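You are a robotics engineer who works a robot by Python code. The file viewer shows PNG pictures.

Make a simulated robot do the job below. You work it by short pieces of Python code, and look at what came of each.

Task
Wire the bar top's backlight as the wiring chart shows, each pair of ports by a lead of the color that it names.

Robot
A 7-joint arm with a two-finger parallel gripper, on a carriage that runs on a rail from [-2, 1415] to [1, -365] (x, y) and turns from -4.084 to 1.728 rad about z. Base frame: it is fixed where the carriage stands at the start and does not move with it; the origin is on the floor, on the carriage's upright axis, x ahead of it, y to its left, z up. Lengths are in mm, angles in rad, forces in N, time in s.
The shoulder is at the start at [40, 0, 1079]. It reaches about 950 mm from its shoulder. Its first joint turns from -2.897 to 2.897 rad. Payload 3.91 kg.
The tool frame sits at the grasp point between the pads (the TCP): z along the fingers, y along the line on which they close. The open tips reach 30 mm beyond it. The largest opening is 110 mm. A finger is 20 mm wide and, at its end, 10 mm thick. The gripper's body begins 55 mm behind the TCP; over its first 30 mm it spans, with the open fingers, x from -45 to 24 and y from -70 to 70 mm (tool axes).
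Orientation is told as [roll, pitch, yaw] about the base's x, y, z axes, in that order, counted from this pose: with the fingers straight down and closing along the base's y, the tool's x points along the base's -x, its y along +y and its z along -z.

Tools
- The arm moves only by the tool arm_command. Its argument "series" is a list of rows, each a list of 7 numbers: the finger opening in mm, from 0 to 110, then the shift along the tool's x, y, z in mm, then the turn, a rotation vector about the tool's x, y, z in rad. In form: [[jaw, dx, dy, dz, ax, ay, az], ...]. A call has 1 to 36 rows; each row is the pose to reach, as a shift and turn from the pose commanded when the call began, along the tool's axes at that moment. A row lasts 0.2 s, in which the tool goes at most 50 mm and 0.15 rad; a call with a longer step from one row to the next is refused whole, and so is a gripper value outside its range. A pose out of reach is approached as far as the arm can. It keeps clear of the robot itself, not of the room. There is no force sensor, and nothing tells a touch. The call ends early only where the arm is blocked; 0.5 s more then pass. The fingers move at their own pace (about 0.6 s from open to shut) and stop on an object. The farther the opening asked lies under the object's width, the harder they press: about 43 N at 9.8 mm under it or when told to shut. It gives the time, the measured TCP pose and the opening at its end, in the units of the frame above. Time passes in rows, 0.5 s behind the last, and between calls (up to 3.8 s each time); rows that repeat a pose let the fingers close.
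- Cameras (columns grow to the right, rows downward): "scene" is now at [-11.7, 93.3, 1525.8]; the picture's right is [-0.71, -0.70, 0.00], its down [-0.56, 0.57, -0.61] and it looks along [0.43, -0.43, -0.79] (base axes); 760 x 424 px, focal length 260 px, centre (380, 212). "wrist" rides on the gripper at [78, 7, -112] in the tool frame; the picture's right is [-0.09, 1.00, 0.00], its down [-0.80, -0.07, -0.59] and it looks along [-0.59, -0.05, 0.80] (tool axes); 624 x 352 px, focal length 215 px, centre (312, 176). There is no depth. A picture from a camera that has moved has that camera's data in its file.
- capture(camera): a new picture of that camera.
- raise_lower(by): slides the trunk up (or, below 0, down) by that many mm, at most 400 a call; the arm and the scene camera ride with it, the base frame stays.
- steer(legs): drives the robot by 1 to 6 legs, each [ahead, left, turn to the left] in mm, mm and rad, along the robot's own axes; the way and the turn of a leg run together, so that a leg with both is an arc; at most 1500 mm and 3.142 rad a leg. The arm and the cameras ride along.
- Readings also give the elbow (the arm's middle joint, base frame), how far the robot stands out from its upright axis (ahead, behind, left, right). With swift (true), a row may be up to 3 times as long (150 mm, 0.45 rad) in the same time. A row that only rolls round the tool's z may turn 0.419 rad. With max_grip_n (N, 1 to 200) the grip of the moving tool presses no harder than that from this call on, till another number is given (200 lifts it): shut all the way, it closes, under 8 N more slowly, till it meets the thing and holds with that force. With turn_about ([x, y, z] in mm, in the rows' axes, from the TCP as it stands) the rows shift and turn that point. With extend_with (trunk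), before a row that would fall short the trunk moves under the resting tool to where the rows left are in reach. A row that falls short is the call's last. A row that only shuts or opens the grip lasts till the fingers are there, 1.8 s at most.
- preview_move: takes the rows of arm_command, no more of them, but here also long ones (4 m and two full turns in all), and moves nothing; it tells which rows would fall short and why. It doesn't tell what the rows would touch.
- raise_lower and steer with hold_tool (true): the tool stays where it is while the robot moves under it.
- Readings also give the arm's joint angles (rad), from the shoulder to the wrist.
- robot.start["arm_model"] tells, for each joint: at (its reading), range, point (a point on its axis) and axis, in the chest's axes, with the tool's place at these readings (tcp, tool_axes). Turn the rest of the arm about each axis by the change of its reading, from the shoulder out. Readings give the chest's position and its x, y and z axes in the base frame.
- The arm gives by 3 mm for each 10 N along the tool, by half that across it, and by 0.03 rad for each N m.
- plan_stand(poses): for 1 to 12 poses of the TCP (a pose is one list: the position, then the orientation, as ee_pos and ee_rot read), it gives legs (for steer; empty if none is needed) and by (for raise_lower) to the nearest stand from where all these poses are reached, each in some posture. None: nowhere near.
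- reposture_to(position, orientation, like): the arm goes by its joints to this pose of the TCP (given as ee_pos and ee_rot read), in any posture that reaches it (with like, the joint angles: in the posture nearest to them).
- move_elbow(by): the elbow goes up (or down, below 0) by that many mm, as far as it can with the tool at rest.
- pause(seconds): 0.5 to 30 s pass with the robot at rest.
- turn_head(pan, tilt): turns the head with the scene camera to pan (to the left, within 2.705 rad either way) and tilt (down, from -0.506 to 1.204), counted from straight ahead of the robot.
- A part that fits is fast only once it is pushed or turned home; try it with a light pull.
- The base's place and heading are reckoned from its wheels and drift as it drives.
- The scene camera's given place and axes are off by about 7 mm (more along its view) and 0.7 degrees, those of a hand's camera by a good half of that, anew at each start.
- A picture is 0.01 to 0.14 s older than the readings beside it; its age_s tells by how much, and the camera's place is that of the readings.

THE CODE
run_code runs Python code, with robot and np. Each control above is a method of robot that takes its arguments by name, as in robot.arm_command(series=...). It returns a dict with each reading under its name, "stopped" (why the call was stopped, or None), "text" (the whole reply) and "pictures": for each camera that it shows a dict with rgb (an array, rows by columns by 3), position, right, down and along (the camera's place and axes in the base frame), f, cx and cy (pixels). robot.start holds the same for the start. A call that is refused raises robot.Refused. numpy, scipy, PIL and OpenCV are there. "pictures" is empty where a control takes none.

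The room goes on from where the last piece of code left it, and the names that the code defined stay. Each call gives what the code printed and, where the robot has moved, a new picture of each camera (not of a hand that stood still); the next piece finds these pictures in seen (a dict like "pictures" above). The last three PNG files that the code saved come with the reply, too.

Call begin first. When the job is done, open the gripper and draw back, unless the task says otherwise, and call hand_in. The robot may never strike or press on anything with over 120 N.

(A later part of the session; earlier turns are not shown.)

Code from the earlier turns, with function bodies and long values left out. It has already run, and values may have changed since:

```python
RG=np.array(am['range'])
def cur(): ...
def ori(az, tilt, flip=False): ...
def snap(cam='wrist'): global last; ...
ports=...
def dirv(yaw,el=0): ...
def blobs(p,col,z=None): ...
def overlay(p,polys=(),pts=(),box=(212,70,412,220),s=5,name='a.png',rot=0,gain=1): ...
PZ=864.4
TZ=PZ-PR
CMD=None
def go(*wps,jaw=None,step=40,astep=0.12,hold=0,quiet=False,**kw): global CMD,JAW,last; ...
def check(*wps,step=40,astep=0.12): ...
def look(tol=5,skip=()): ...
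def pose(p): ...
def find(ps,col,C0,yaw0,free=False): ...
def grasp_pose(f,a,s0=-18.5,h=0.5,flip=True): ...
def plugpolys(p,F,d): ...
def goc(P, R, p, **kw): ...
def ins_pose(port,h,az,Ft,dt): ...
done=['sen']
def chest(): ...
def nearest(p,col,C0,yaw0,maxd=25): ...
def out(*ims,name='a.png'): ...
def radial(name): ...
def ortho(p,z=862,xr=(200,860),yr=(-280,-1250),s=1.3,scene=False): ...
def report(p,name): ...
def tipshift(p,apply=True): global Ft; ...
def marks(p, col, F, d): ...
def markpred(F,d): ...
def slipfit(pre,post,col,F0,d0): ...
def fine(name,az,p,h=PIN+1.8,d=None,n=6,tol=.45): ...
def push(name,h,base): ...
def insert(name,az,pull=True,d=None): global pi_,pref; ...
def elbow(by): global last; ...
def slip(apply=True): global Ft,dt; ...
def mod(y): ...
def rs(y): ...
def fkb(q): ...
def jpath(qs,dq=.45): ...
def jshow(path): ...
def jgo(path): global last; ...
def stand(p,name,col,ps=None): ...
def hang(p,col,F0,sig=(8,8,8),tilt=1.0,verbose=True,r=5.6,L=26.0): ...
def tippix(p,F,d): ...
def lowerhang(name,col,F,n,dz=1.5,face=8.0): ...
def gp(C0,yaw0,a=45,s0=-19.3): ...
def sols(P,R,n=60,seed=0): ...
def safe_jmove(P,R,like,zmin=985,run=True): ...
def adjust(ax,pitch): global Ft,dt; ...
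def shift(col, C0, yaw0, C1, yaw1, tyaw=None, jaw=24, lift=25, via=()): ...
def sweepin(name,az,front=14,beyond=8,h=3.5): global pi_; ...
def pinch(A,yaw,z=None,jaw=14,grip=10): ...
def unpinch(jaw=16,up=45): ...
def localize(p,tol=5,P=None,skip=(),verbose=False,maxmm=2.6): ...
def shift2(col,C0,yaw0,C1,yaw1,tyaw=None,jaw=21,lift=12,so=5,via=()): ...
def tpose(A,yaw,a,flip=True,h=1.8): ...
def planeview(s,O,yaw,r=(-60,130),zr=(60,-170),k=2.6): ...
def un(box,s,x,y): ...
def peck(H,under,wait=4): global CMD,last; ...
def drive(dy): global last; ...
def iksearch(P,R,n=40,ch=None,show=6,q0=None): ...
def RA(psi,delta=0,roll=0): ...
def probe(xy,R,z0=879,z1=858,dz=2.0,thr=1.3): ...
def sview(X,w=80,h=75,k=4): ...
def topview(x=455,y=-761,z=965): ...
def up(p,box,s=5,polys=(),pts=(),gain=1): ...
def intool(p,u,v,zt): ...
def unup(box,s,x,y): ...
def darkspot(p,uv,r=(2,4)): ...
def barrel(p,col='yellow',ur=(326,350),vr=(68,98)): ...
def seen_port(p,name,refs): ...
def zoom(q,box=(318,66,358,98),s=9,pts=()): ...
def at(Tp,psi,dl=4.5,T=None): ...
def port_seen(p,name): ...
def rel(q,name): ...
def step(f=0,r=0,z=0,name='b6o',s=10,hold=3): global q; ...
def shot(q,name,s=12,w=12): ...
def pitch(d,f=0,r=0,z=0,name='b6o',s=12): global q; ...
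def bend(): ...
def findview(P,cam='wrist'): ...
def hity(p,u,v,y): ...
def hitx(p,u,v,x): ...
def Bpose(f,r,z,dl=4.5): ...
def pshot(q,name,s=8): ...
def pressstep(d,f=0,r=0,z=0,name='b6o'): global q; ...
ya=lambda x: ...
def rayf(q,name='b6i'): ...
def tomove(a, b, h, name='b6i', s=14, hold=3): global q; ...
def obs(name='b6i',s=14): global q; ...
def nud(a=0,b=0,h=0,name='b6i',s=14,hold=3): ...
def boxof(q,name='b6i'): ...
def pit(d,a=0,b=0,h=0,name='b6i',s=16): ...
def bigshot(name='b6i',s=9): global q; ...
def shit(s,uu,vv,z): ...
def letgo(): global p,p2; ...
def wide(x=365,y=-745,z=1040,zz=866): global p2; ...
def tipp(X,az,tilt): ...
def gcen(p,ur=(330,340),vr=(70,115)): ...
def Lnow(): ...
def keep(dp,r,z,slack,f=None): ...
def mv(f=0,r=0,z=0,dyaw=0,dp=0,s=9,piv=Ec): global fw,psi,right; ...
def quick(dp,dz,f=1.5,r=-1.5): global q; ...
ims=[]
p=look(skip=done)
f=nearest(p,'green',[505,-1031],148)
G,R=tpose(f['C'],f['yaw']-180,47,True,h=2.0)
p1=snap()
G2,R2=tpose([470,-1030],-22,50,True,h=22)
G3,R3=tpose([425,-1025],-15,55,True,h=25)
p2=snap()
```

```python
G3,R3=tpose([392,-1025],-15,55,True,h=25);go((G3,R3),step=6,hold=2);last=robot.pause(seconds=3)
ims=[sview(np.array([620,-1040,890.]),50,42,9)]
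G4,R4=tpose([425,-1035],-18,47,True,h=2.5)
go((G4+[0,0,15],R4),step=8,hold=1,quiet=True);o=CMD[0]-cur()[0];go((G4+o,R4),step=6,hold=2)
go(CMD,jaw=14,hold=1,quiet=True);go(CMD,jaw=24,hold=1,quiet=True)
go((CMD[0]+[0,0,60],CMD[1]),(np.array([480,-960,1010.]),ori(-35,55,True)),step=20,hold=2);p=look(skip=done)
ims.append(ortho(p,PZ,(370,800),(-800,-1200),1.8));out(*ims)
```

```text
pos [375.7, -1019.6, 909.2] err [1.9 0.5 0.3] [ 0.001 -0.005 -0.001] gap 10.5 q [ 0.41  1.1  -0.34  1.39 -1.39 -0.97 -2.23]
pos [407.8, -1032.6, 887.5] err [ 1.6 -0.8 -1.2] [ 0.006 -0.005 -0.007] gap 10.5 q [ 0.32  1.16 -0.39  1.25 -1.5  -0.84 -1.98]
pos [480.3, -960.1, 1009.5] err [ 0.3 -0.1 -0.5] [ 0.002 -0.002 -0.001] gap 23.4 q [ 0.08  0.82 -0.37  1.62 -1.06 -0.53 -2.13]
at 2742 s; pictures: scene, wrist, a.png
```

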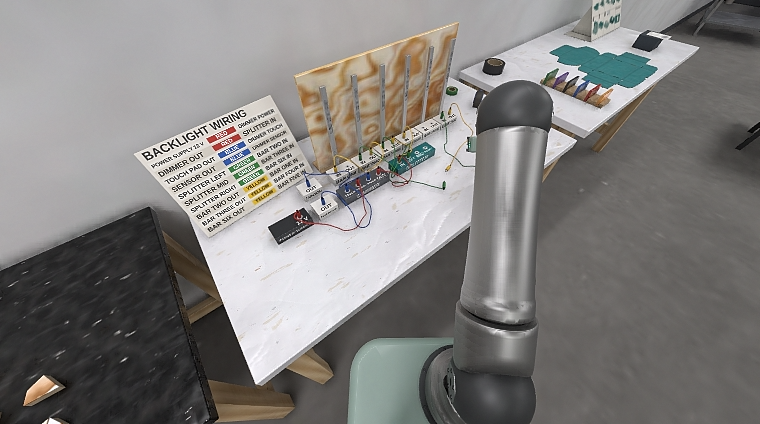

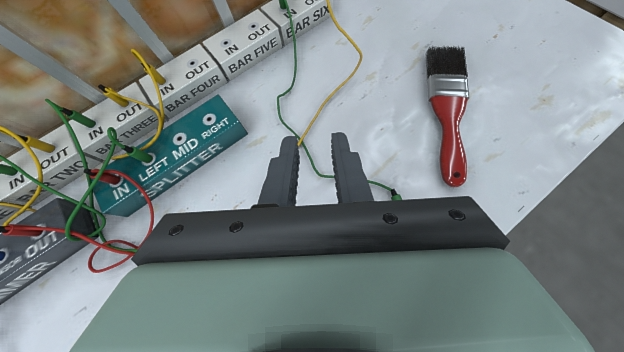

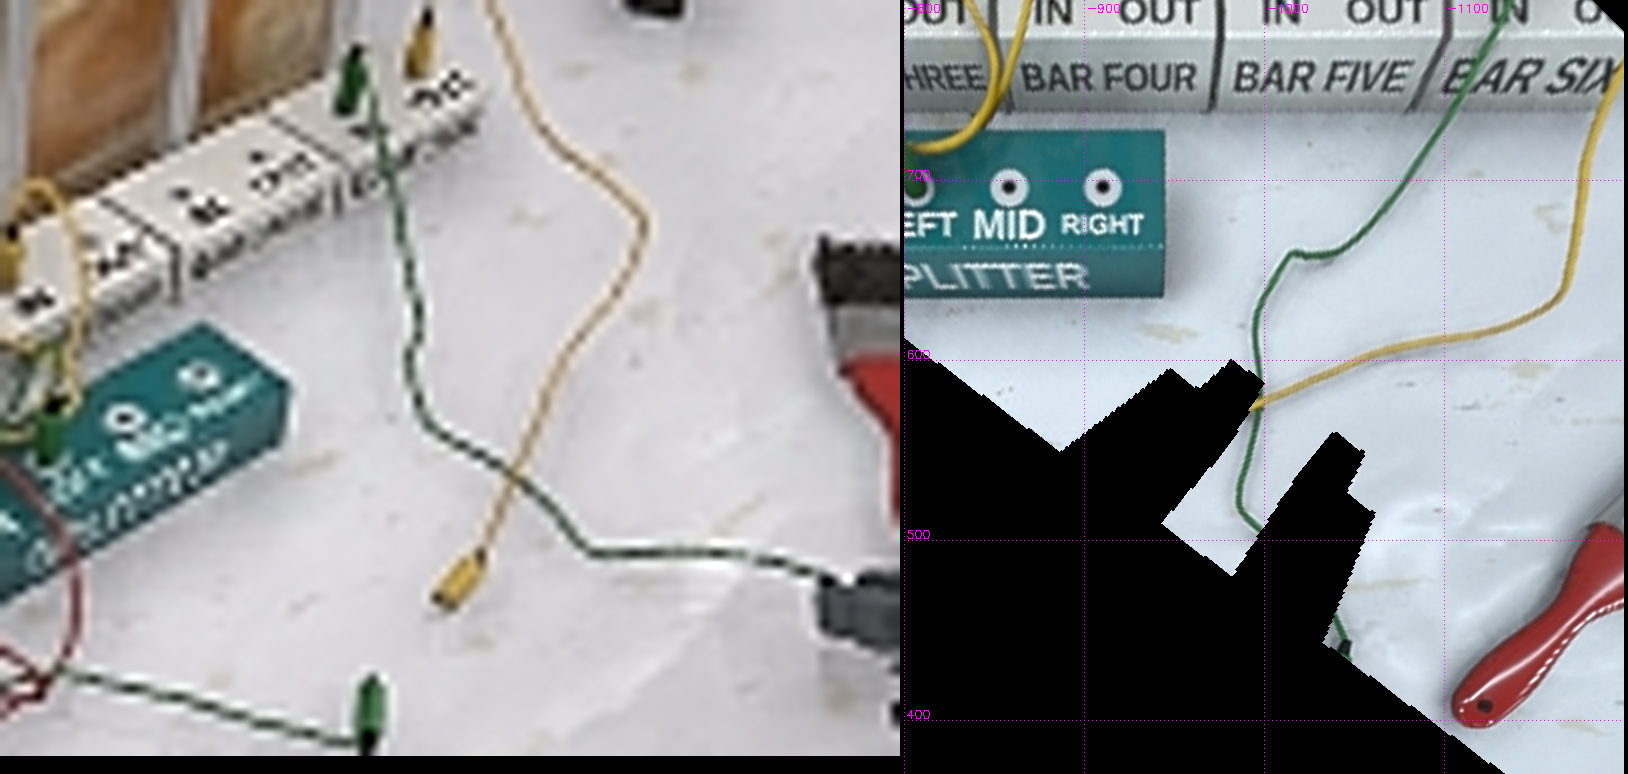

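```python
print(RG)
def optA(a,s0=-27,flip=False):
    ff=dict(F=np.array([0,0,PZ]),d=dirv(0),C=np.array([-13,0,PZ]),yaw=0);G,R=grasp_pose(ff,a,s0,2,flip);return R.T@(ff['F']-G),R.T@ff['d']
ch0=chest()
for a in (20,22):
  Ft_,dt_=optA(a);P,R=ins_pose(ports['b5i'],0,radial('b5i'),Ft_,dt_);print('a',a,Ft_.round(1),dt_.round(3),P.round(1),'body low',(P+R@[-45,0,-55]).round(1))
  for dz in (-60,-110,-160):
    ch=(ch0[0]+[0,0,dz],)+tuple(ch0[1:]);print(dz);S=iksearch(P,R,n=16,ch=ch,show=4,q0=np.array([0,1.4,0,.4,0,.3,2.5]))
```

```text
[[-2.86234  2.86234]
 [-1.46608  2.05949]
 [-2.56563  2.56563]
 [ 0.03491  2.56563]
 [-2.86234  2.86234]
 [-2.00713  2.00713]
 [-3.00197  3.00197]]
a 20 [-16.7   0.   35.6] [-0.94   0.     0.342] [ 750.6 -983.6  923.9] body low [ 698.7 -941.2  900.4]
-60
[-0.    1.47 -0.17  0.41  0.9   0.05  2.4 ] margin 0.38 elbow [ 332. -632. 1068.] wrist [ 601. -862.  994.]
[-0.01  1.47 -0.23  0.41  1.08  0.07  2.29] margin 0.38 elbow [ 333. -630. 1067.] wrist [ 601. -862.  994.]
[ 0.08  1.47  0.23  0.41  2.08 -0.06  0.83] margin 0.38 elbow [ 322. -644. 1067.] wrist [ 601. -862.  994.]
[ 0.17  1.53  0.77  0.41  1.39 -0.18  0.99] margin 0.38 elbow [ 309. -658. 1057.] wrist [ 601. -862.  994.]
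-110
[-0.02  1.37 -0.24  0.49  0.89  0.1   2.48] margin 0.45 elbow [ 333. -626. 1056.] wrist [ 601. -862.  994.]
[-0.04  1.38 -0.3   0.49  1.03  0.11  2.39] margin 0.45 elbow [ 335. -624. 1055.] wrist [ 601. -862.  994.]
[ 0.1   1.38  0.29  0.49  2.14 -0.1   0.72] margin 0.45 elbow [ 316. -647. 1055.] wrist [ 601. -862.  994.]
[ 0.19  1.43  0.73  0.49  1.54 -0.21  0.91] margin 0.45 elbow [ 304. -662. 1044.] wrist [ 601. -862.  994.]
-160
[-0.06  1.32 -0.41  0.48  0.93  0.18  2.59] margin 0.41 elbow [ 336. -618. 1029.] wrist [ 601. -862.  994.]
[-0.05  1.31 -0.35  0.48  0.83  0.17  2.63] margin 0.37 elbow [ 334. -620. 1030.] wrist [ 601. -862.  994.]
[-0.14  1.38 -0.86  0.48  1.52  0.28  2.43] margin 0.45 elbow [ 348. -604. 1015.] wrist [ 601. -862.  994.]
[ 0.21  1.37  0.83  0.48  1.66 -0.28  0.71] margin 0.45 elbow [ 300. -663. 1017.] wrist [ 601. -862.  994.]
a 22 [-16.5   0.   36.5] [-0.927  0.     0.375] [ 750.7 -983.6  925. ] body low [ 698.1 -940.7  903.9]
-60
[-0.03  1.5  -0.35  0.36  0.83  0.14  2.66] margin 0.32 elbow [ 334. -629. 1060.] wrist [ 604. -863. 1002.]
[-0.04  1.5  -0.41  0.36  0.94  0.15  2.61] margin 0.32 elbow [ 335. -628. 1060.] wrist [ 604. -863. 1002.]
[ 0.1   1.5   0.41  0.36  2.22 -0.15  0.52] margin 0.32 elbow [ 320. -646. 1060.] wrist [ 603. -863. 1002.]
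[ 0.1   1.5   0.38  0.36  2.28 -0.14  0.49] margin 0.32 elbow [ 321. -645. 1060.] wrist [ 603. -863. 1002.]
-110
[-0.05  1.4  -0.42  0.43  0.92  0.18  2.62] margin 0.38 elbow [ 337. -623. 1048.] wrist [ 603. -863. 1002.]
[-0.04  1.39 -0.36  0.43  0.82  0.17  2.67] margin 0.34 elbow [ 336. -624. 1049.] wrist [ 603. -863. 1002.]
[ 0.12  1.4   0.41  0.44  2.25 -0.18  0.5 ] margin 0.4 elbow [ 316. -649. 1049.] wrist [ 603. -863. 1002.]
[ 0.11  1.39  0.37  0.43  2.31 -0.17  0.47] margin 0.4 elbow [ 316. -648. 1049.] wrist [ 603. -863. 1002.]
-160
[-0.06  1.34 -0.47  0.42  0.83  0.26  2.75] margin 0.25 elbow [ 335. -621. 1021.] wrist [ 603. -863. 1002.]
[-0.05  1.34 -0.42  0.42  0.75  0.25  2.78] margin 0.22 elbow [ 334. -622. 1022.] wrist [ 603. -863. 1002.]
[-0.13  1.41 -0.97  0.42  1.45  0.35  2.61] margin 0.38 elbow [ 345. -610. 1008.] wrist [ 603. -863. 1002.]
[ 0.13  1.35  0.52  0.42  2.26 -0.26  0.4 ] margin 0.38 elbow [ 312. -649. 1020.] wrist [ 603. -863. 1002.]
at 2742 s; pictures: none, as the robot has not moved
```

```python
Pq=np.array([505,-905,1010.]);Rq=ori(112,0)
S=iksearch(Pq,Rq,n=20,show=4,q0=np.array([0.2,0.8,0,1.2,0,1.1,-2.7]))
safe_jmove(Pq,Rq,[0.15,0.8,0,1.0,0,1.3,-2.7],zmin=1000)
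p=look(skip=done)
print([(b[0].tolist(),b[1],b[2]) for b in blobs(p,'yellow',PZ) if b[0][0]<700])
```

```text
[ 0.21  1.02  0.1   0.89 -0.09  1.24 -2.74] margin 0.26 elbow [ 257. -653. 1295.] wrist [ 505. -905. 1215.]
[ 0.3   1.03  0.32  0.89 -0.29  1.26 -2.65] margin 0.35 elbow [ 240. -670. 1291.] wrist [ 505. -905. 1215.]
[ 0.38  1.06  0.51  0.89 -0.46  1.29 -2.58] margin 0.42 elbow [ 227. -684. 1284.] wrist [ 505. -905. 1215.]
[ 0.39  1.07  0.54  0.89 -0.48  1.29 -2.57] margin 0.43 elbow [ 225. -686. 1283.] wrist [ 505. -905. 1215.]
to [ 0.17  1.01  0.01  0.89 -0.01  1.24 -2.77] ik err 0.0 hand box [  488. -1018.  1001.] [ 518. -905. 1026.]
q [0.201, 1.011, 0.073, 0.897, -0.063, 1.232, -2.752] elbow [260.1, -649.6, 1297.0] chest [0.0, -370.7, 1126.7]
[([548.2, -924.6], -75.1, array([10., 28.]))]
at 2750 s; pictures: scene, wrist
```

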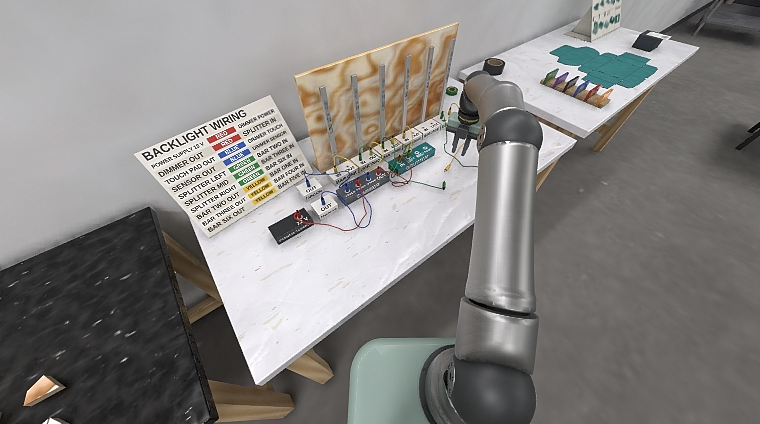

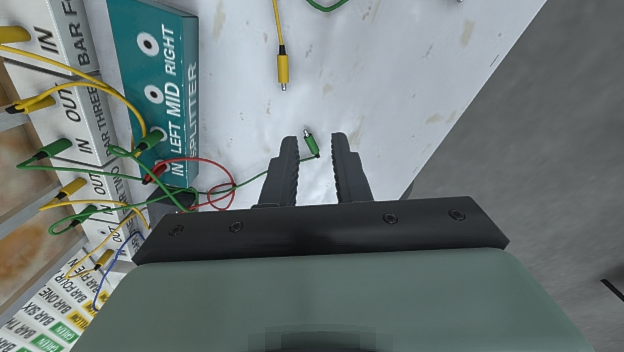

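```python
R=ori(105,-6);C0=np.array([548.2,-924.6])
go((np.r_[C0,TZ+2.6]-R@[0,0,30]+[0,0,55],R),jaw=24,step=20,hold=2)
p=look(skip=done);f=nearest(p,'yellow',C0,105);R=ori(f['yaw'],-6);T=np.r_[f['C'][:2],TZ+3.2]-R@[0,0,30]
im=overlay(p,plugpolys(p,f['F'],f['d']),[],(252,50,372,210),4,None)
goc(T+[0,0,10],R,p,step=15,quiet=True);goc(T,R,p,step=6,hold=1);go(CMD,jaw=0,hold=2);o=CMD[0]-T
R1=ori(22,-4);T1=np.r_[545,-915,TZ+3.5]-R1@[0,0,30]+o
go((CMD[0]+[0,0,12],CMD[1]),(T1+[0,0,12],R1),(T1,R1),step=12,hold=3);last=robot.pause(seconds=2)
go(CMD,jaw=14,hold=1,quiet=True);go(CMD,jaw=26,hold=1,quiet=True);go((CMD[0]+[0,0,55],CMD[1]),step=20,hold=2)
p=look(skip=done);print([(b[0].tolist(),b[1],b[2]) for b in blobs(p,'yellow',PZ) if b[0][0]<700])
out(im,overlay(p,[],[],(232,10,432,210),4,None))
```

```text
pos [544.9, -921.1, 945.9] err [-2.5  0.5 -0.1] [ 0.002  0.003 -0.001] gap 23.4 q [ 0.14  1.18  0.03  0.73 -0.08  1.14 -2.58]
plug yellow [ 547.4 -924.2  864.4  105.8   -0. ] rms 0.14 n 82
pos [547.8, -920.8, 891.5] err [-0.8  0.3 -0.5] [ 0.002  0.004 -0.006] gap 23.4 q [ 0.14  1.27  0.03  0.72 -0.09  1.07 -2.58]
pos [547.8, -920.8, 891.4] err [-0.8  0.3 -0.6] [ 0.002  0.004 -0.006] gap 10.4 q [ 0.14  1.27  0.03  0.72 -0.09  1.07 -2.58]
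pos [547.4, -914.6, 892.0] err [-1.6 -0.4 -0.4] [ 0.     0.002 -0.002] gap 10.4 q [ 0.08  1.42 -0.2   0.42  0.13  1.34 -1.18]
pos [546.8, -913.7, 947.0] err [-2.2  0.5 -0.4] [ 0.     0.002 -0.002] gap 25.6 q [ 0.08  1.33 -0.2   0.44  0.12  1.4  -1.18]
[([551.4, -907.8], -57.9, array([11., 27.]))]
at 2762 s; pictures: scene, wrist, a.png
```

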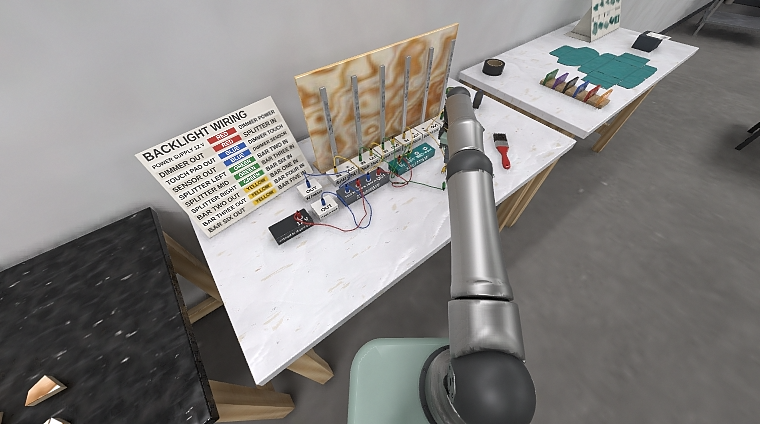

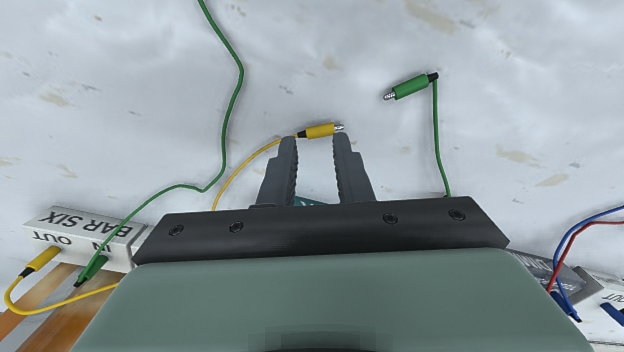

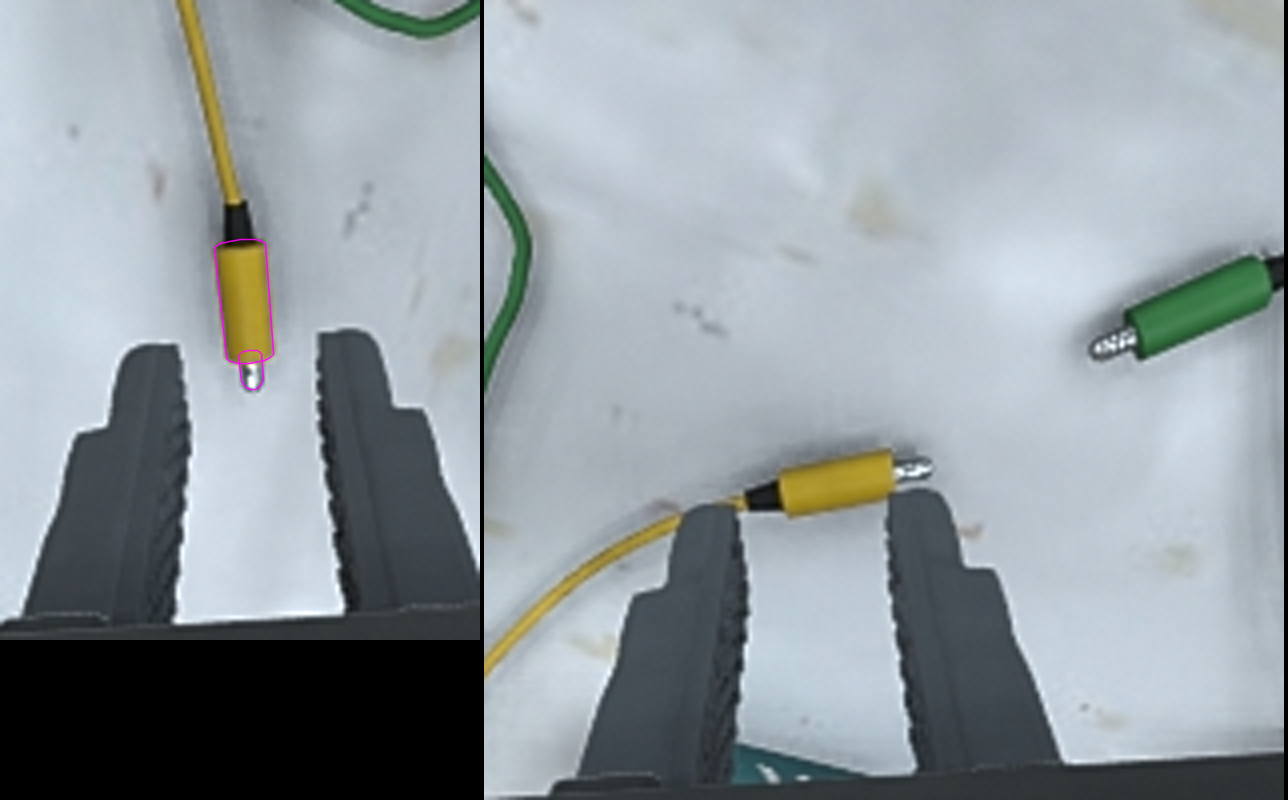

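```python
R=ori(120,-5);C0=np.array([551.4,-907.8])
go((np.r_[C0,TZ+2.6]-R@[0,0,30]+[0,0,55],R),jaw=24,step=20,astep=.2,hold=2) if False else go((np.r_[C0,TZ+2.6]-R@[0,0,30]+[0,0,55],R),jaw=24,step=20,hold=2)
p=look(skip=done);f=nearest(p,'yellow',C0,122);R=ori(f['yaw'],-3);T=np.r_[(f['F']-f['d']*17)[:2],TZ+3.0]-R@[0,0,30]
im=overlay(p,plugpolys(p,f['F'],f['d']),[],(252,50,372,210),4,None)
goc(T+[0,0,10],R,p,step=15,quiet=True);goc(T,R,p,step=6,hold=1);go(CMD,jaw=0,hold=2);o=CMD[0]-T
YA=30;A1=np.array([538,-922.])
R1=ori(YA,-3);T1=np.r_[A1,TZ+3.0]-R1@[0,0,30]+o
go((CMD[0]+[0,0,10],CMD[1]),(T1+[0,0,10],R1),(T1,R1),step=12,hold=3);last=robot.pause(seconds=2)
p0=look(skip=done)
go(CMD,jaw=13.6,hold=2);p1=look(skip=done)
out(im,overlay(p0,[],[],(262,70,372,210),5,None),overlay(p1,[],[],(262,70,372,210),5,None))
```

```text
pos [549.1, -905.4, 945.7] err [-1.   0.1 -0.3] [ 0.001  0.007 -0.001] gap 24.1 q [ 0.14  1.16  0.07  0.79 -0.1   1.12 -2.82]
plug yellow [ 550.5 -907.   864.4  119.     0. ] rms 0.15 n 80
pos [551.1, -910.1, 889.8] err [-0.7 -1.2 -1.8] [ 0.001  0.002 -0.006] gap 24.1 q [ 0.15  1.28  0.08  0.7  -0.1   1.12 -2.82]
pos [551.1, -910.1, 889.9] err [-0.7 -1.2 -1.7] [ 0.     0.004 -0.006] gap 10.2 q [ 0.15  1.28  0.08  0.7  -0.1   1.12 -2.82]
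pos [539.7, -920.7, 890.7] err [ 0.1  0.5 -0.9] [0.001 0.004 0.002] gap 10.2 q [ 0.1   1.38 -0.14  0.5   0.09  1.29 -1.33]
pos [539.8, -920.7, 890.8] err [ 0.2  0.5 -0.8] [0.001 0.004 0.002] gap 13.7 q [ 0.1   1.38 -0.14  0.5   0.09  1.29 -1.34]
at 2775 s; pictures: scene, wrist, a.png
```

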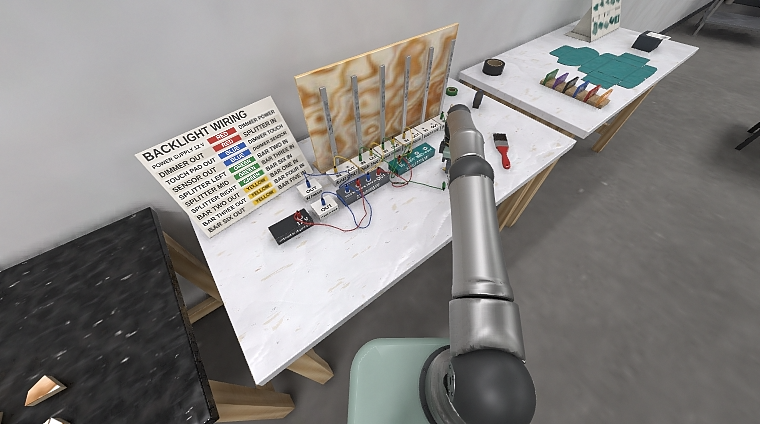

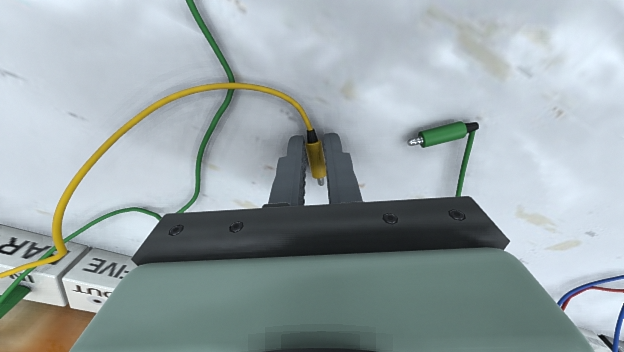

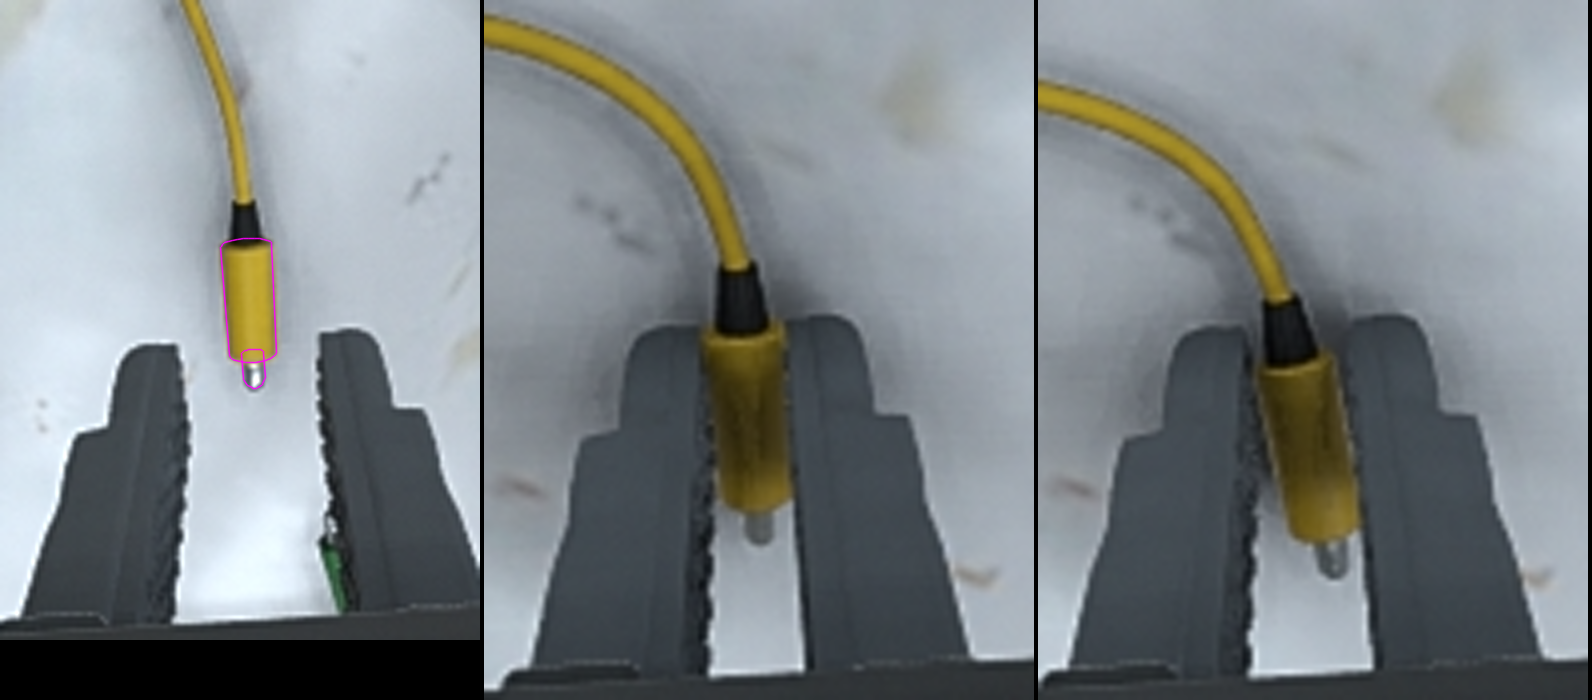

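```python
f=find(p1,'yellow',A1+dirv(YA)[:2]*10,YA+7);Pm,Rm=pose(p1)
c=Pm+Rm@[10,0,30];print('corner',c.round(1),'s',((c-f['F'])@f['d']).round(1),'front corner',(Pm+Rm@[-10,0,30]).round(1),'nloc',p1['nloc'])
out(overlay(p1,plugpolys(p1,f['F'],f['d']),[],(282,110,352,200),8,None,gain=1.4))
```

```text
plug yellow [ 546.6 -916.1  864.4   36.2    0. ] rms 0.42 n 89
corner [ 529.8 -926.5  861.9] s -32.8 front corner [ 547.1 -916.5  860.8] nloc 0
at 2775 s; pictures: a.png
```

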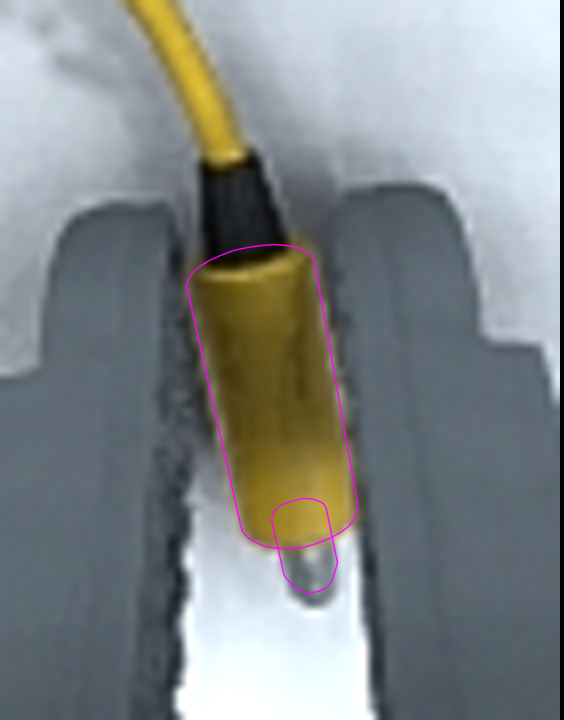

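```python
oc=CMD[0]-cur()[0]
R=ori(YA+2,21);cn=c+dirv(YA+2)*6.5;cn[2]=TZ+2.2
wps=[]
for s_ in (1/3,2/3,1):
    Ri=ori(YA+2*s_,-3+24*s_);ci=c+(cn-c)*s_;wps.append((ci-Ri@[10,0,30]+oc,Ri))
go(*wps,step=4,astep=.06,hold=2)
p1=look(skip=done);f=find(p1,'yellow',f['C'],f['yaw']);Pm,Rm=pose(p1)
c=Pm+Rm@[10,0,30];print('corner',c.round(1),'s',((c-f['F'])@f['d']).round(1),'nloc',p1['nloc'])
out(overlay(p1,plugpolys(p1,f['F'],f['d']),[],(282,110,352,200),8,None,gain=1.4))
```

```text
pos [532.3, -924.1, 893.4] err [-1.6  0.2  0.2] [ 0.003  0.005 -0.003] gap 13.7 q [ 0.28  1.3   0.05  0.7   0.34  1.14 -1.62]
plug yellow [ 548.6 -914.7  864.4   35.8    0. ] rms 0.36 n 58
corner [ 533.6 -923.7  861.7] s -30.6 nloc 0
at 2777 s; pictures: scene, wrist, a.png
```

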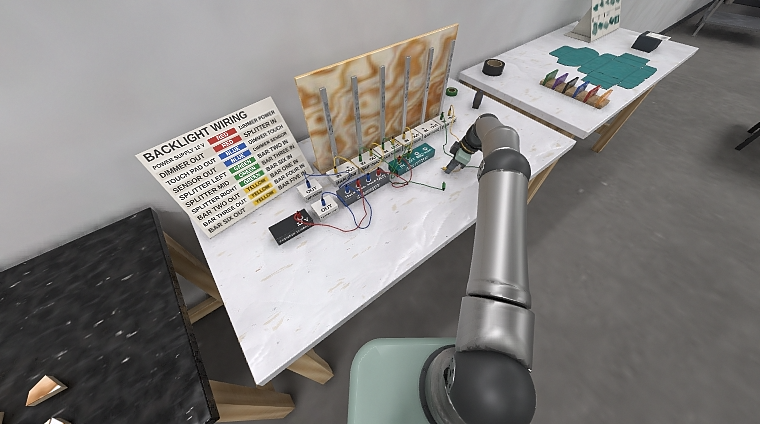

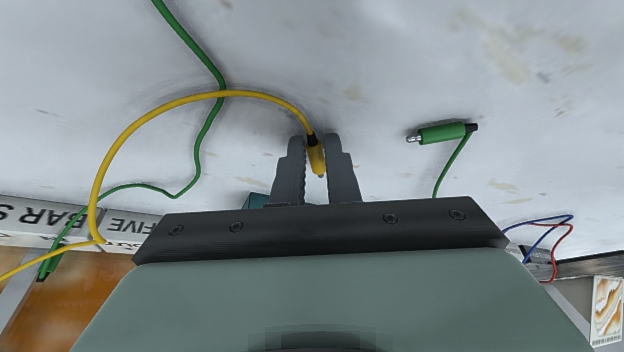

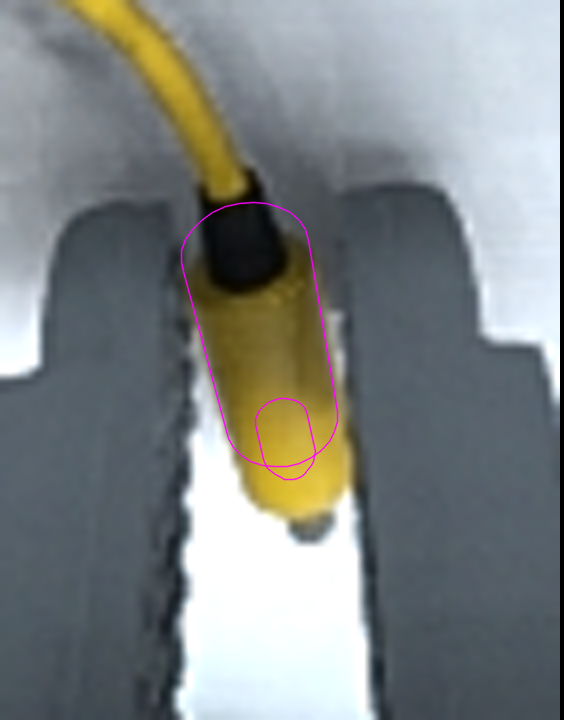

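```python
def state(fi=None,dx=0):
    global p1,f,c
    p1=look(skip=done);best=None
    for d_ in (0,4,8,12,-4):
        import io,contextlib
        with contextlib.redirect_stdout(io.StringIO()): g=find(p1,'yellow',f['C']+f['d']*(d_+dx),f['yaw'])
        sc=g['n']/(g['rms']+.15)
        if best is None or sc>best[0]: best=(sc,g)
    f=best[1];Pm,Rm=pose(p1);c=Pm+Rm@[10,0,30];print('plug',f['C'].round(1),round(f['yaw'],1),'n',f['n'],'rms',round(f['rms'],2),'corner',c.round(1),'s',((c-f['F'])@f['d']).round(1))
    return overlay(p1,plugpolys(p1,f['F'],f['d']),[],(282,110,352,200),7,None,gain=1.4)
ims=[state()]
go((CMD[0]+dirv(38)*13+[0,0,-.8],ori(36,21)),step=4,hold=2)
ims.append(state());out(*ims)
```

```text
plug [ 556.4 -909.1  864.4] 35.1 n 72 rms 0.34 corner [ 533.6 -923.7  861.7] s -40.2
pos [542.7, -917.4, 891.2] err [-1.4 -1.2 -1.2] [ 0.001  0.006 -0.006] gap 13.6 q [ 0.26  1.33  0.06  0.64  0.33  1.18 -1.65]
plug [ 562.4 -902.4  864.4] 40.7 n 61 rms 0.32 corner [ 543.8 -916.3  860.1] s -36.3
at 2779 s; pictures: scene, wrist, a.png
```

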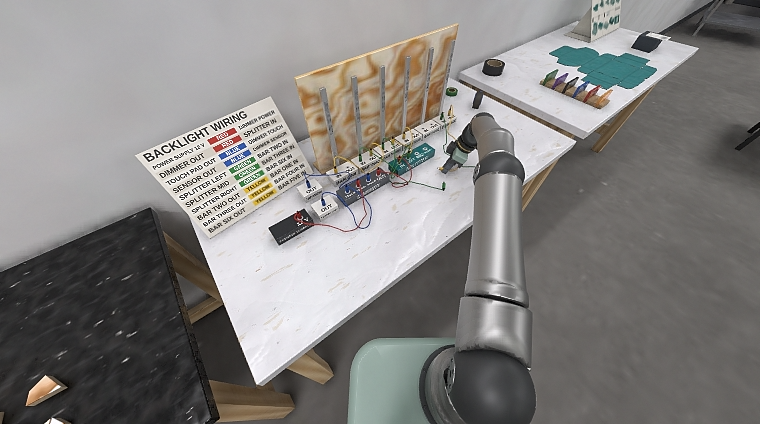

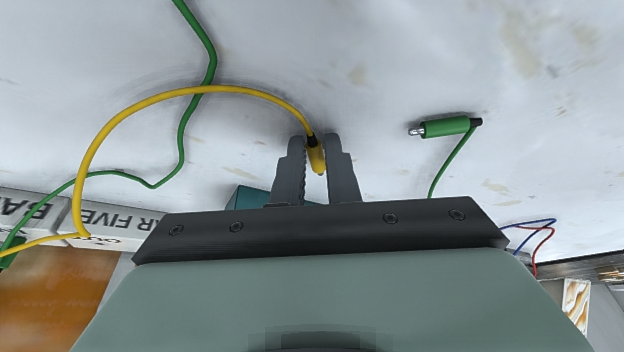

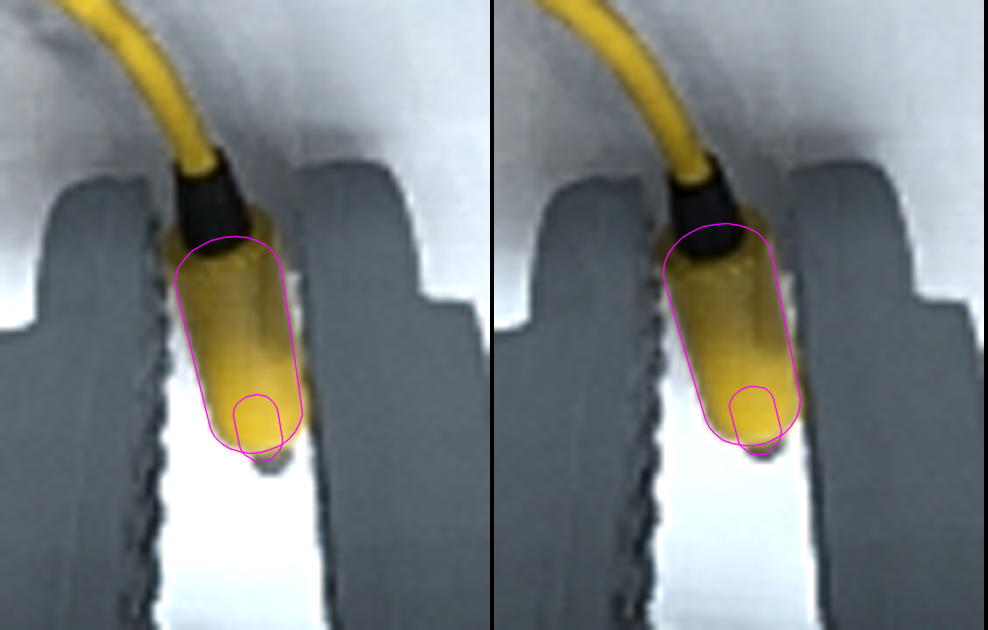

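```python
go(CMD,jaw=0,hold=2)
def at(xy,yaw,a,h): R=ori(yaw,a);return np.r_[xy,TZ+h]-R@np.array([10,0,30.]),R
wps=[at([543,-917],36,15,14),at([535,-917],0,8,16),at([525,-912],-40,5,16),at([520,-908],-80,5,16)]
check(*wps)
go(*wps,step=10,hold=2);p2=snap()
out(overlay(p2,[],[],(152,0,452,210),4,None))
```

```text
pos [542.7, -917.5, 891.2] err [-1.4 -1.3 -1.2] [ 0.001  0.006 -0.006] gap 10.6 q [ 0.26  1.33  0.06  0.64  0.33  1.18 -1.65]
every row is in reach
pos [520.0, -915.2, 904.0] err [-1.3  0.  -1.3] [-0.002  0.006 -0.001] gap 10.6 q [-0.06  1.22 -0.52  0.9   0.49  1.05  0.39]
at 2785 s; pictures: scene, wrist, a.png
```

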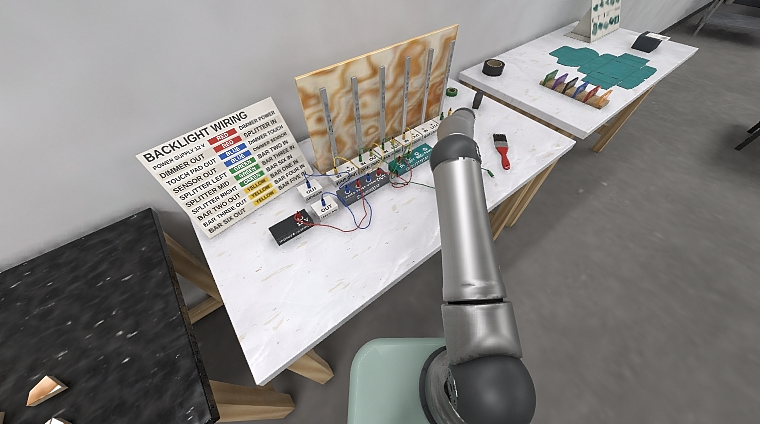

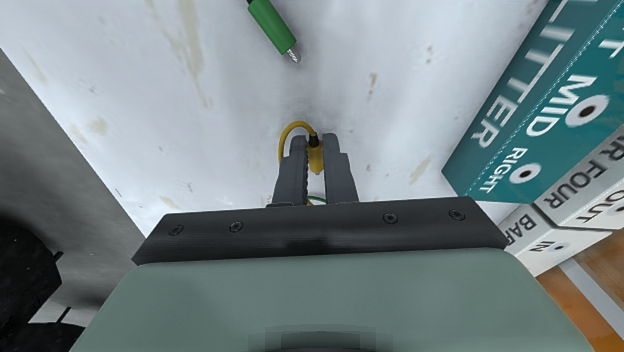

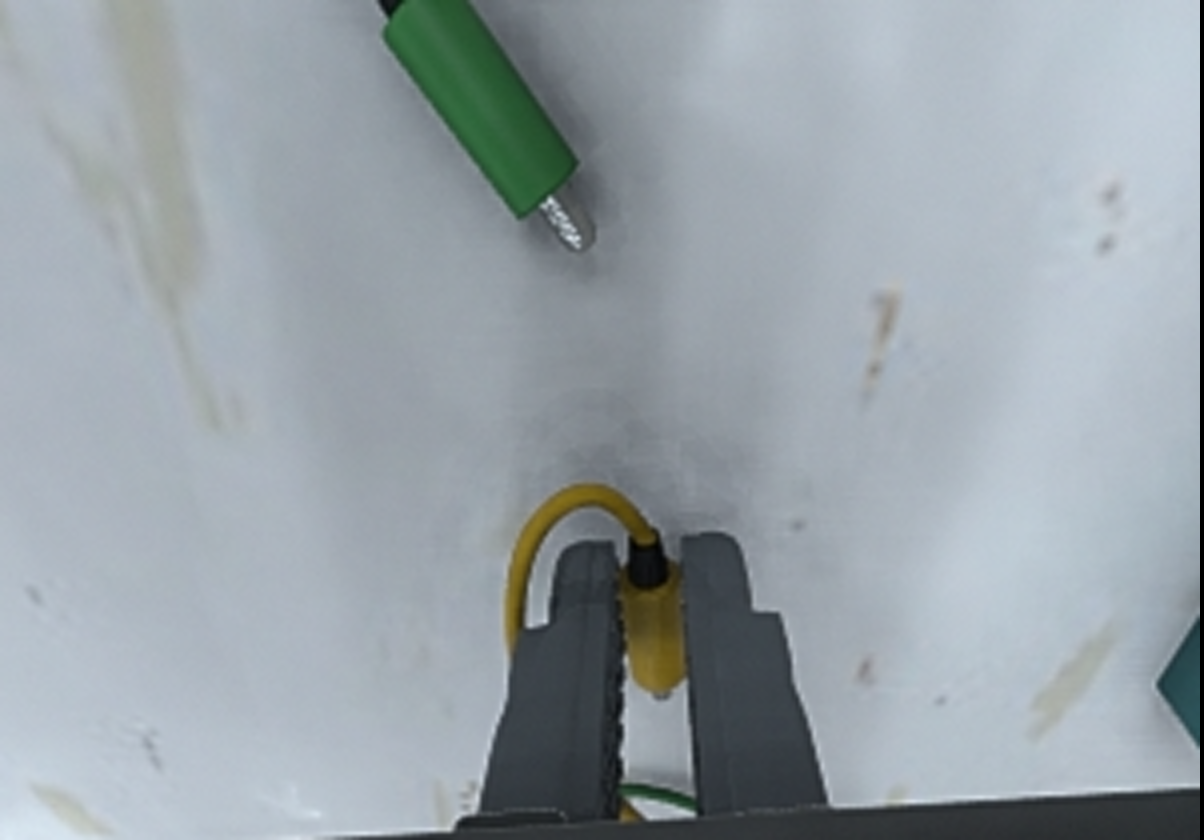

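```python
last=robot.pause(seconds=4)
wps=[at([528,-915],-40,5,16),at([538,-922],-10,12,14),at([540,-925],15,21,10)]
go(*wps,step=10,hold=1,quiet=True);o=CMD[0]-cur()[0];G,R=at([540,-925],15,21,2.5);go((G+o,R),step=4,hold=2)
ims=[overlay(snap(),[],[],(262,70,372,210),4,None,gain=1.3)]
for j in (14,19,28):
    go(CMD,jaw=j,hold=2,quiet=True);ims.append(overlay(snap(),[],[],(262,70,372,210),4,None,gain=1.3))
out(*ims)
```

```text
pos [538.4, -926.0, 892.9] err [-0.6  0.1 -1. ] [ 0.006  0.003 -0.003] gap 10.6 q [ 0.27  1.22  0.05  0.86  0.36  0.95 -1.36]
at 2796 s; pictures: scene, wrist, a.png
```

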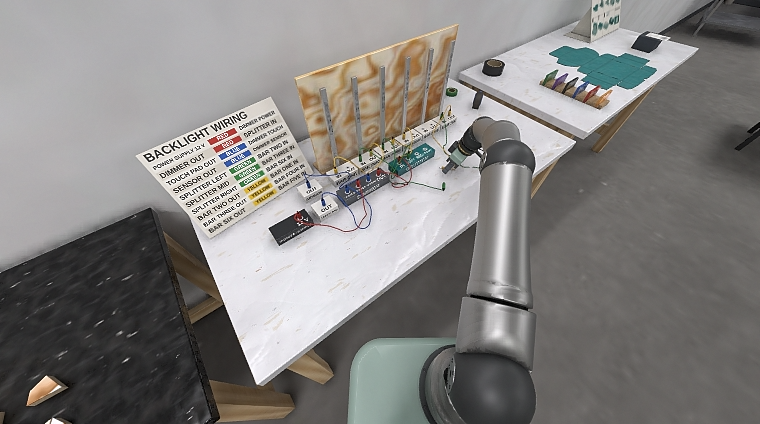

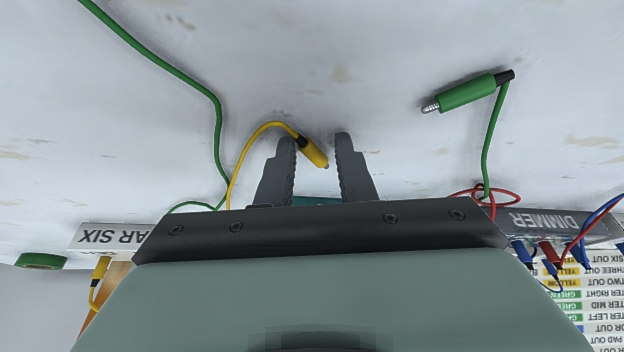

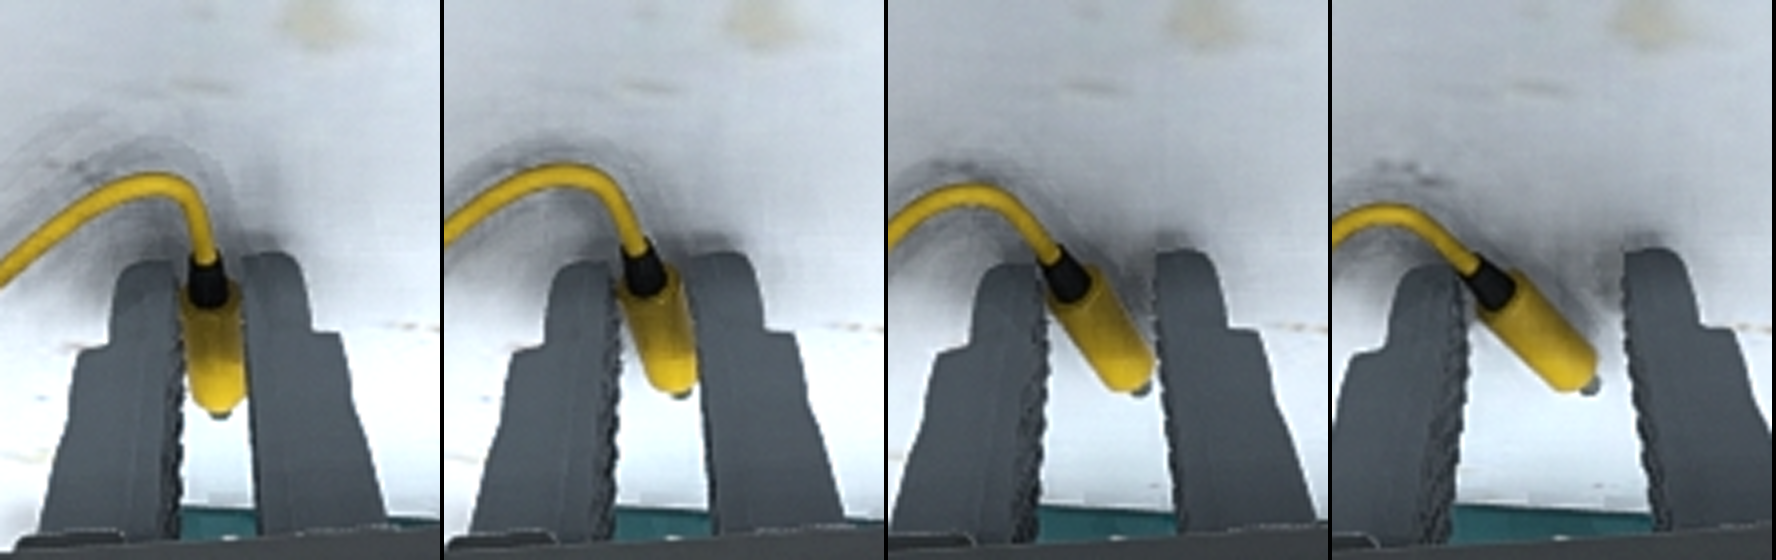

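```python
f=dict(C=np.r_[552,-917,PZ],d=dirv(42),yaw=42)
ims=[state()]
G,R=grasp_pose(f,21,-27,2.0,False);print(G,f['yaw'])
check((G,R));out(*ims)
```

```text
plug [ 557.8 -916.   864.4] 38.2 n 37 rms 0.42 corner [ 539.7 -925.   861.6] s -33.0
[ 545.78501689 -925.42469099  892.1466904 ] 38.16312659019577
every row is in reach
at 2796 s; pictures: scene, wrist, a.png
```

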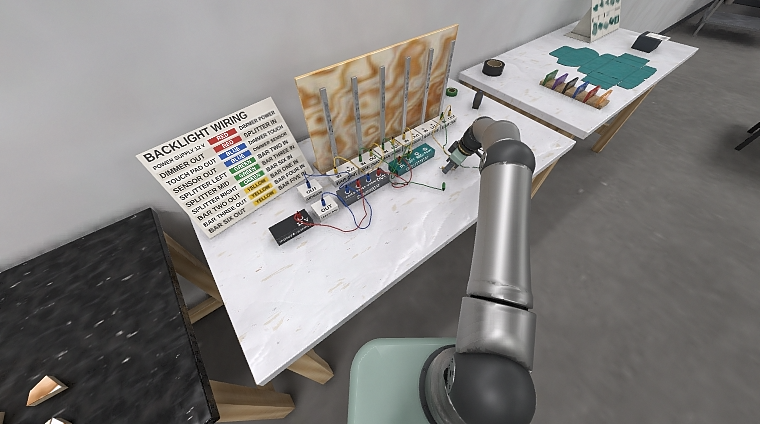

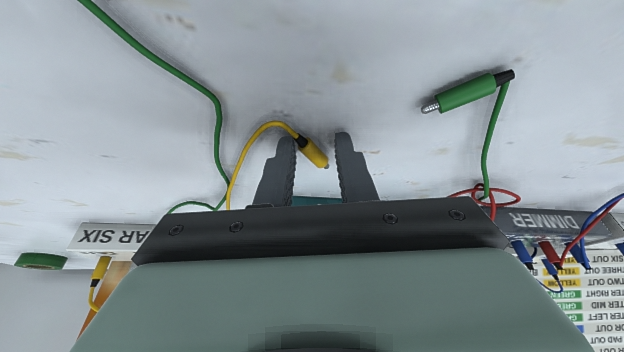

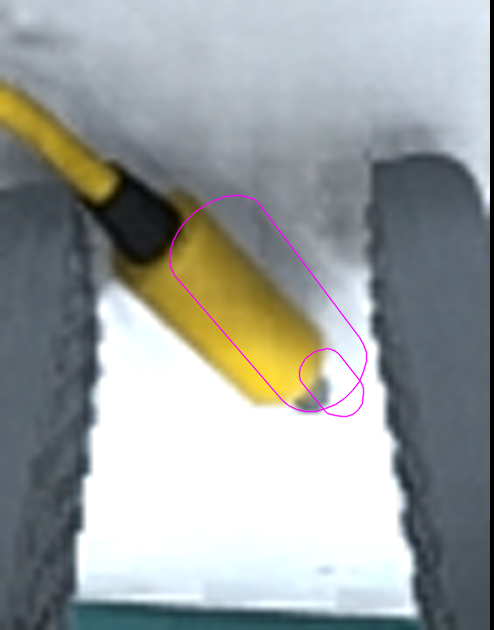

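```python
import io,contextlib
def mfit(p,col,C,yaw,free=False,al=(-6,0,6),la=(-5,0,5),ys=(0,)):
    best=None
    for a_ in al:
      for l_ in la:
        for y_ in ys:
          try:
            with contextlib.redirect_stdout(io.StringIO()): g=find(p,col,np.asarray(C)+dirv(yaw)*a_+dirv(yaw+90)*l_,yaw+y_,free)
          except Exception: continue
          sc=g['n']/(g['rms']+.15)
          if best is None or sc>best[0]: best=(sc,g)
    return best[1]
def state(free=False):
    global p1,f,c
    p1=look(skip=done);f=mfit(p1,'yellow',f['C'],f['yaw'],free);Pm,Rm=pose(p1);c=Pm+Rm@[10,0,30]
    print('plug',f['C'].round(1),round(f['yaw'],1),'el',round(f['el'],1),'n',f['n'],'rms',round(f['rms'],2),'corner',c.round(1),'s',((c-f['F'])@f['d']).round(1),'lat',((c-f['F'])@dirv(f['yaw']+90)).round(1))
    return overlay(p1,plugpolys(p1,f['F'],f['d']),[],(282,110,352,200),7,None,gain=1.2)
f['yaw']=43
ims=[state()];f0=f;ims.append(state(True));f=f0;out(*ims)
```

```text
plug [ 557.9 -921.7  864.4] 42.2 el 0.0 n 86 rms 0.13 corner [ 539.7 -925.   861.6] s -28.8 lat 9.8
plug [ 556.8 -922.1  865.2] 42.5 el 0.5 n 86 rms 0.12 corner [ 539.7 -925.   861.6] s -27.8 lat 9.3
at 2796 s; pictures: a.png
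```

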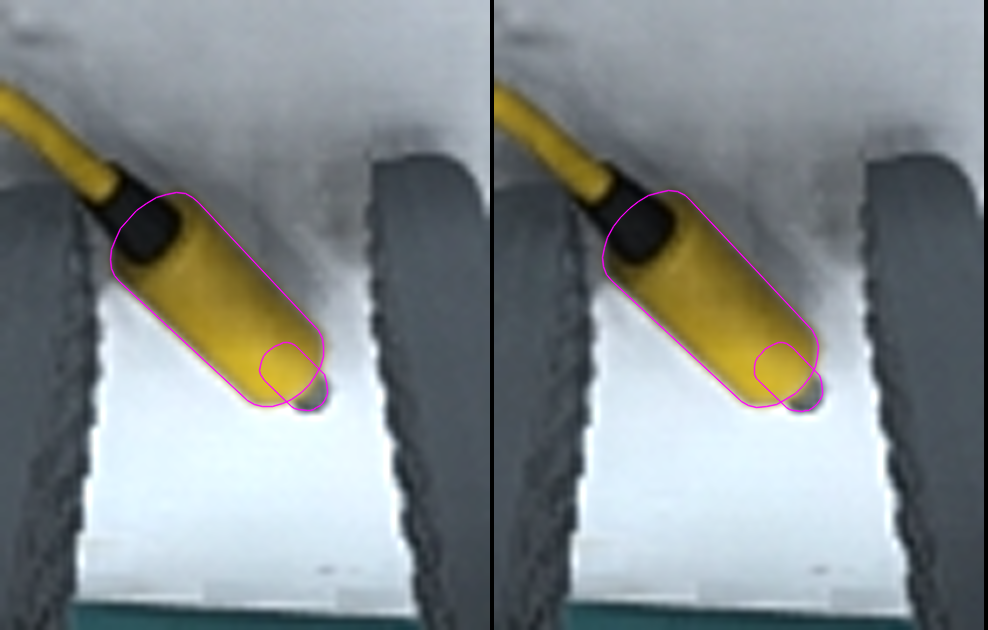

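```python
o=CMD[0]-cur()[0]
ya=30;cn=f['C']-dirv(ya)*13.5+dirv(ya+90)*2.0
G,R=at(cn[:2],ya,21.5,2.0);check((G+o,R))
go((G+o,R),jaw=20,step=4,astep=.08,hold=2);ims=[state()]
out(*ims)
```

```text
every row is in reach
pos [544.4, -927.7, 892.0] err [ 0.1  0.  -1.2] [ 0.001  0.002 -0.003] gap 20.6 q [ 0.28  1.33  0.1   0.64  0.3   1.14 -1.56]
plug [ 557.8 -917.9  864.4] 39.5 el 0.0 n 80 rms 0.26 corner [ 545.1 -926.1  861.2] s -28.2 lat 1.8
at 2797 s; pictures: scene, wrist, a.png
```

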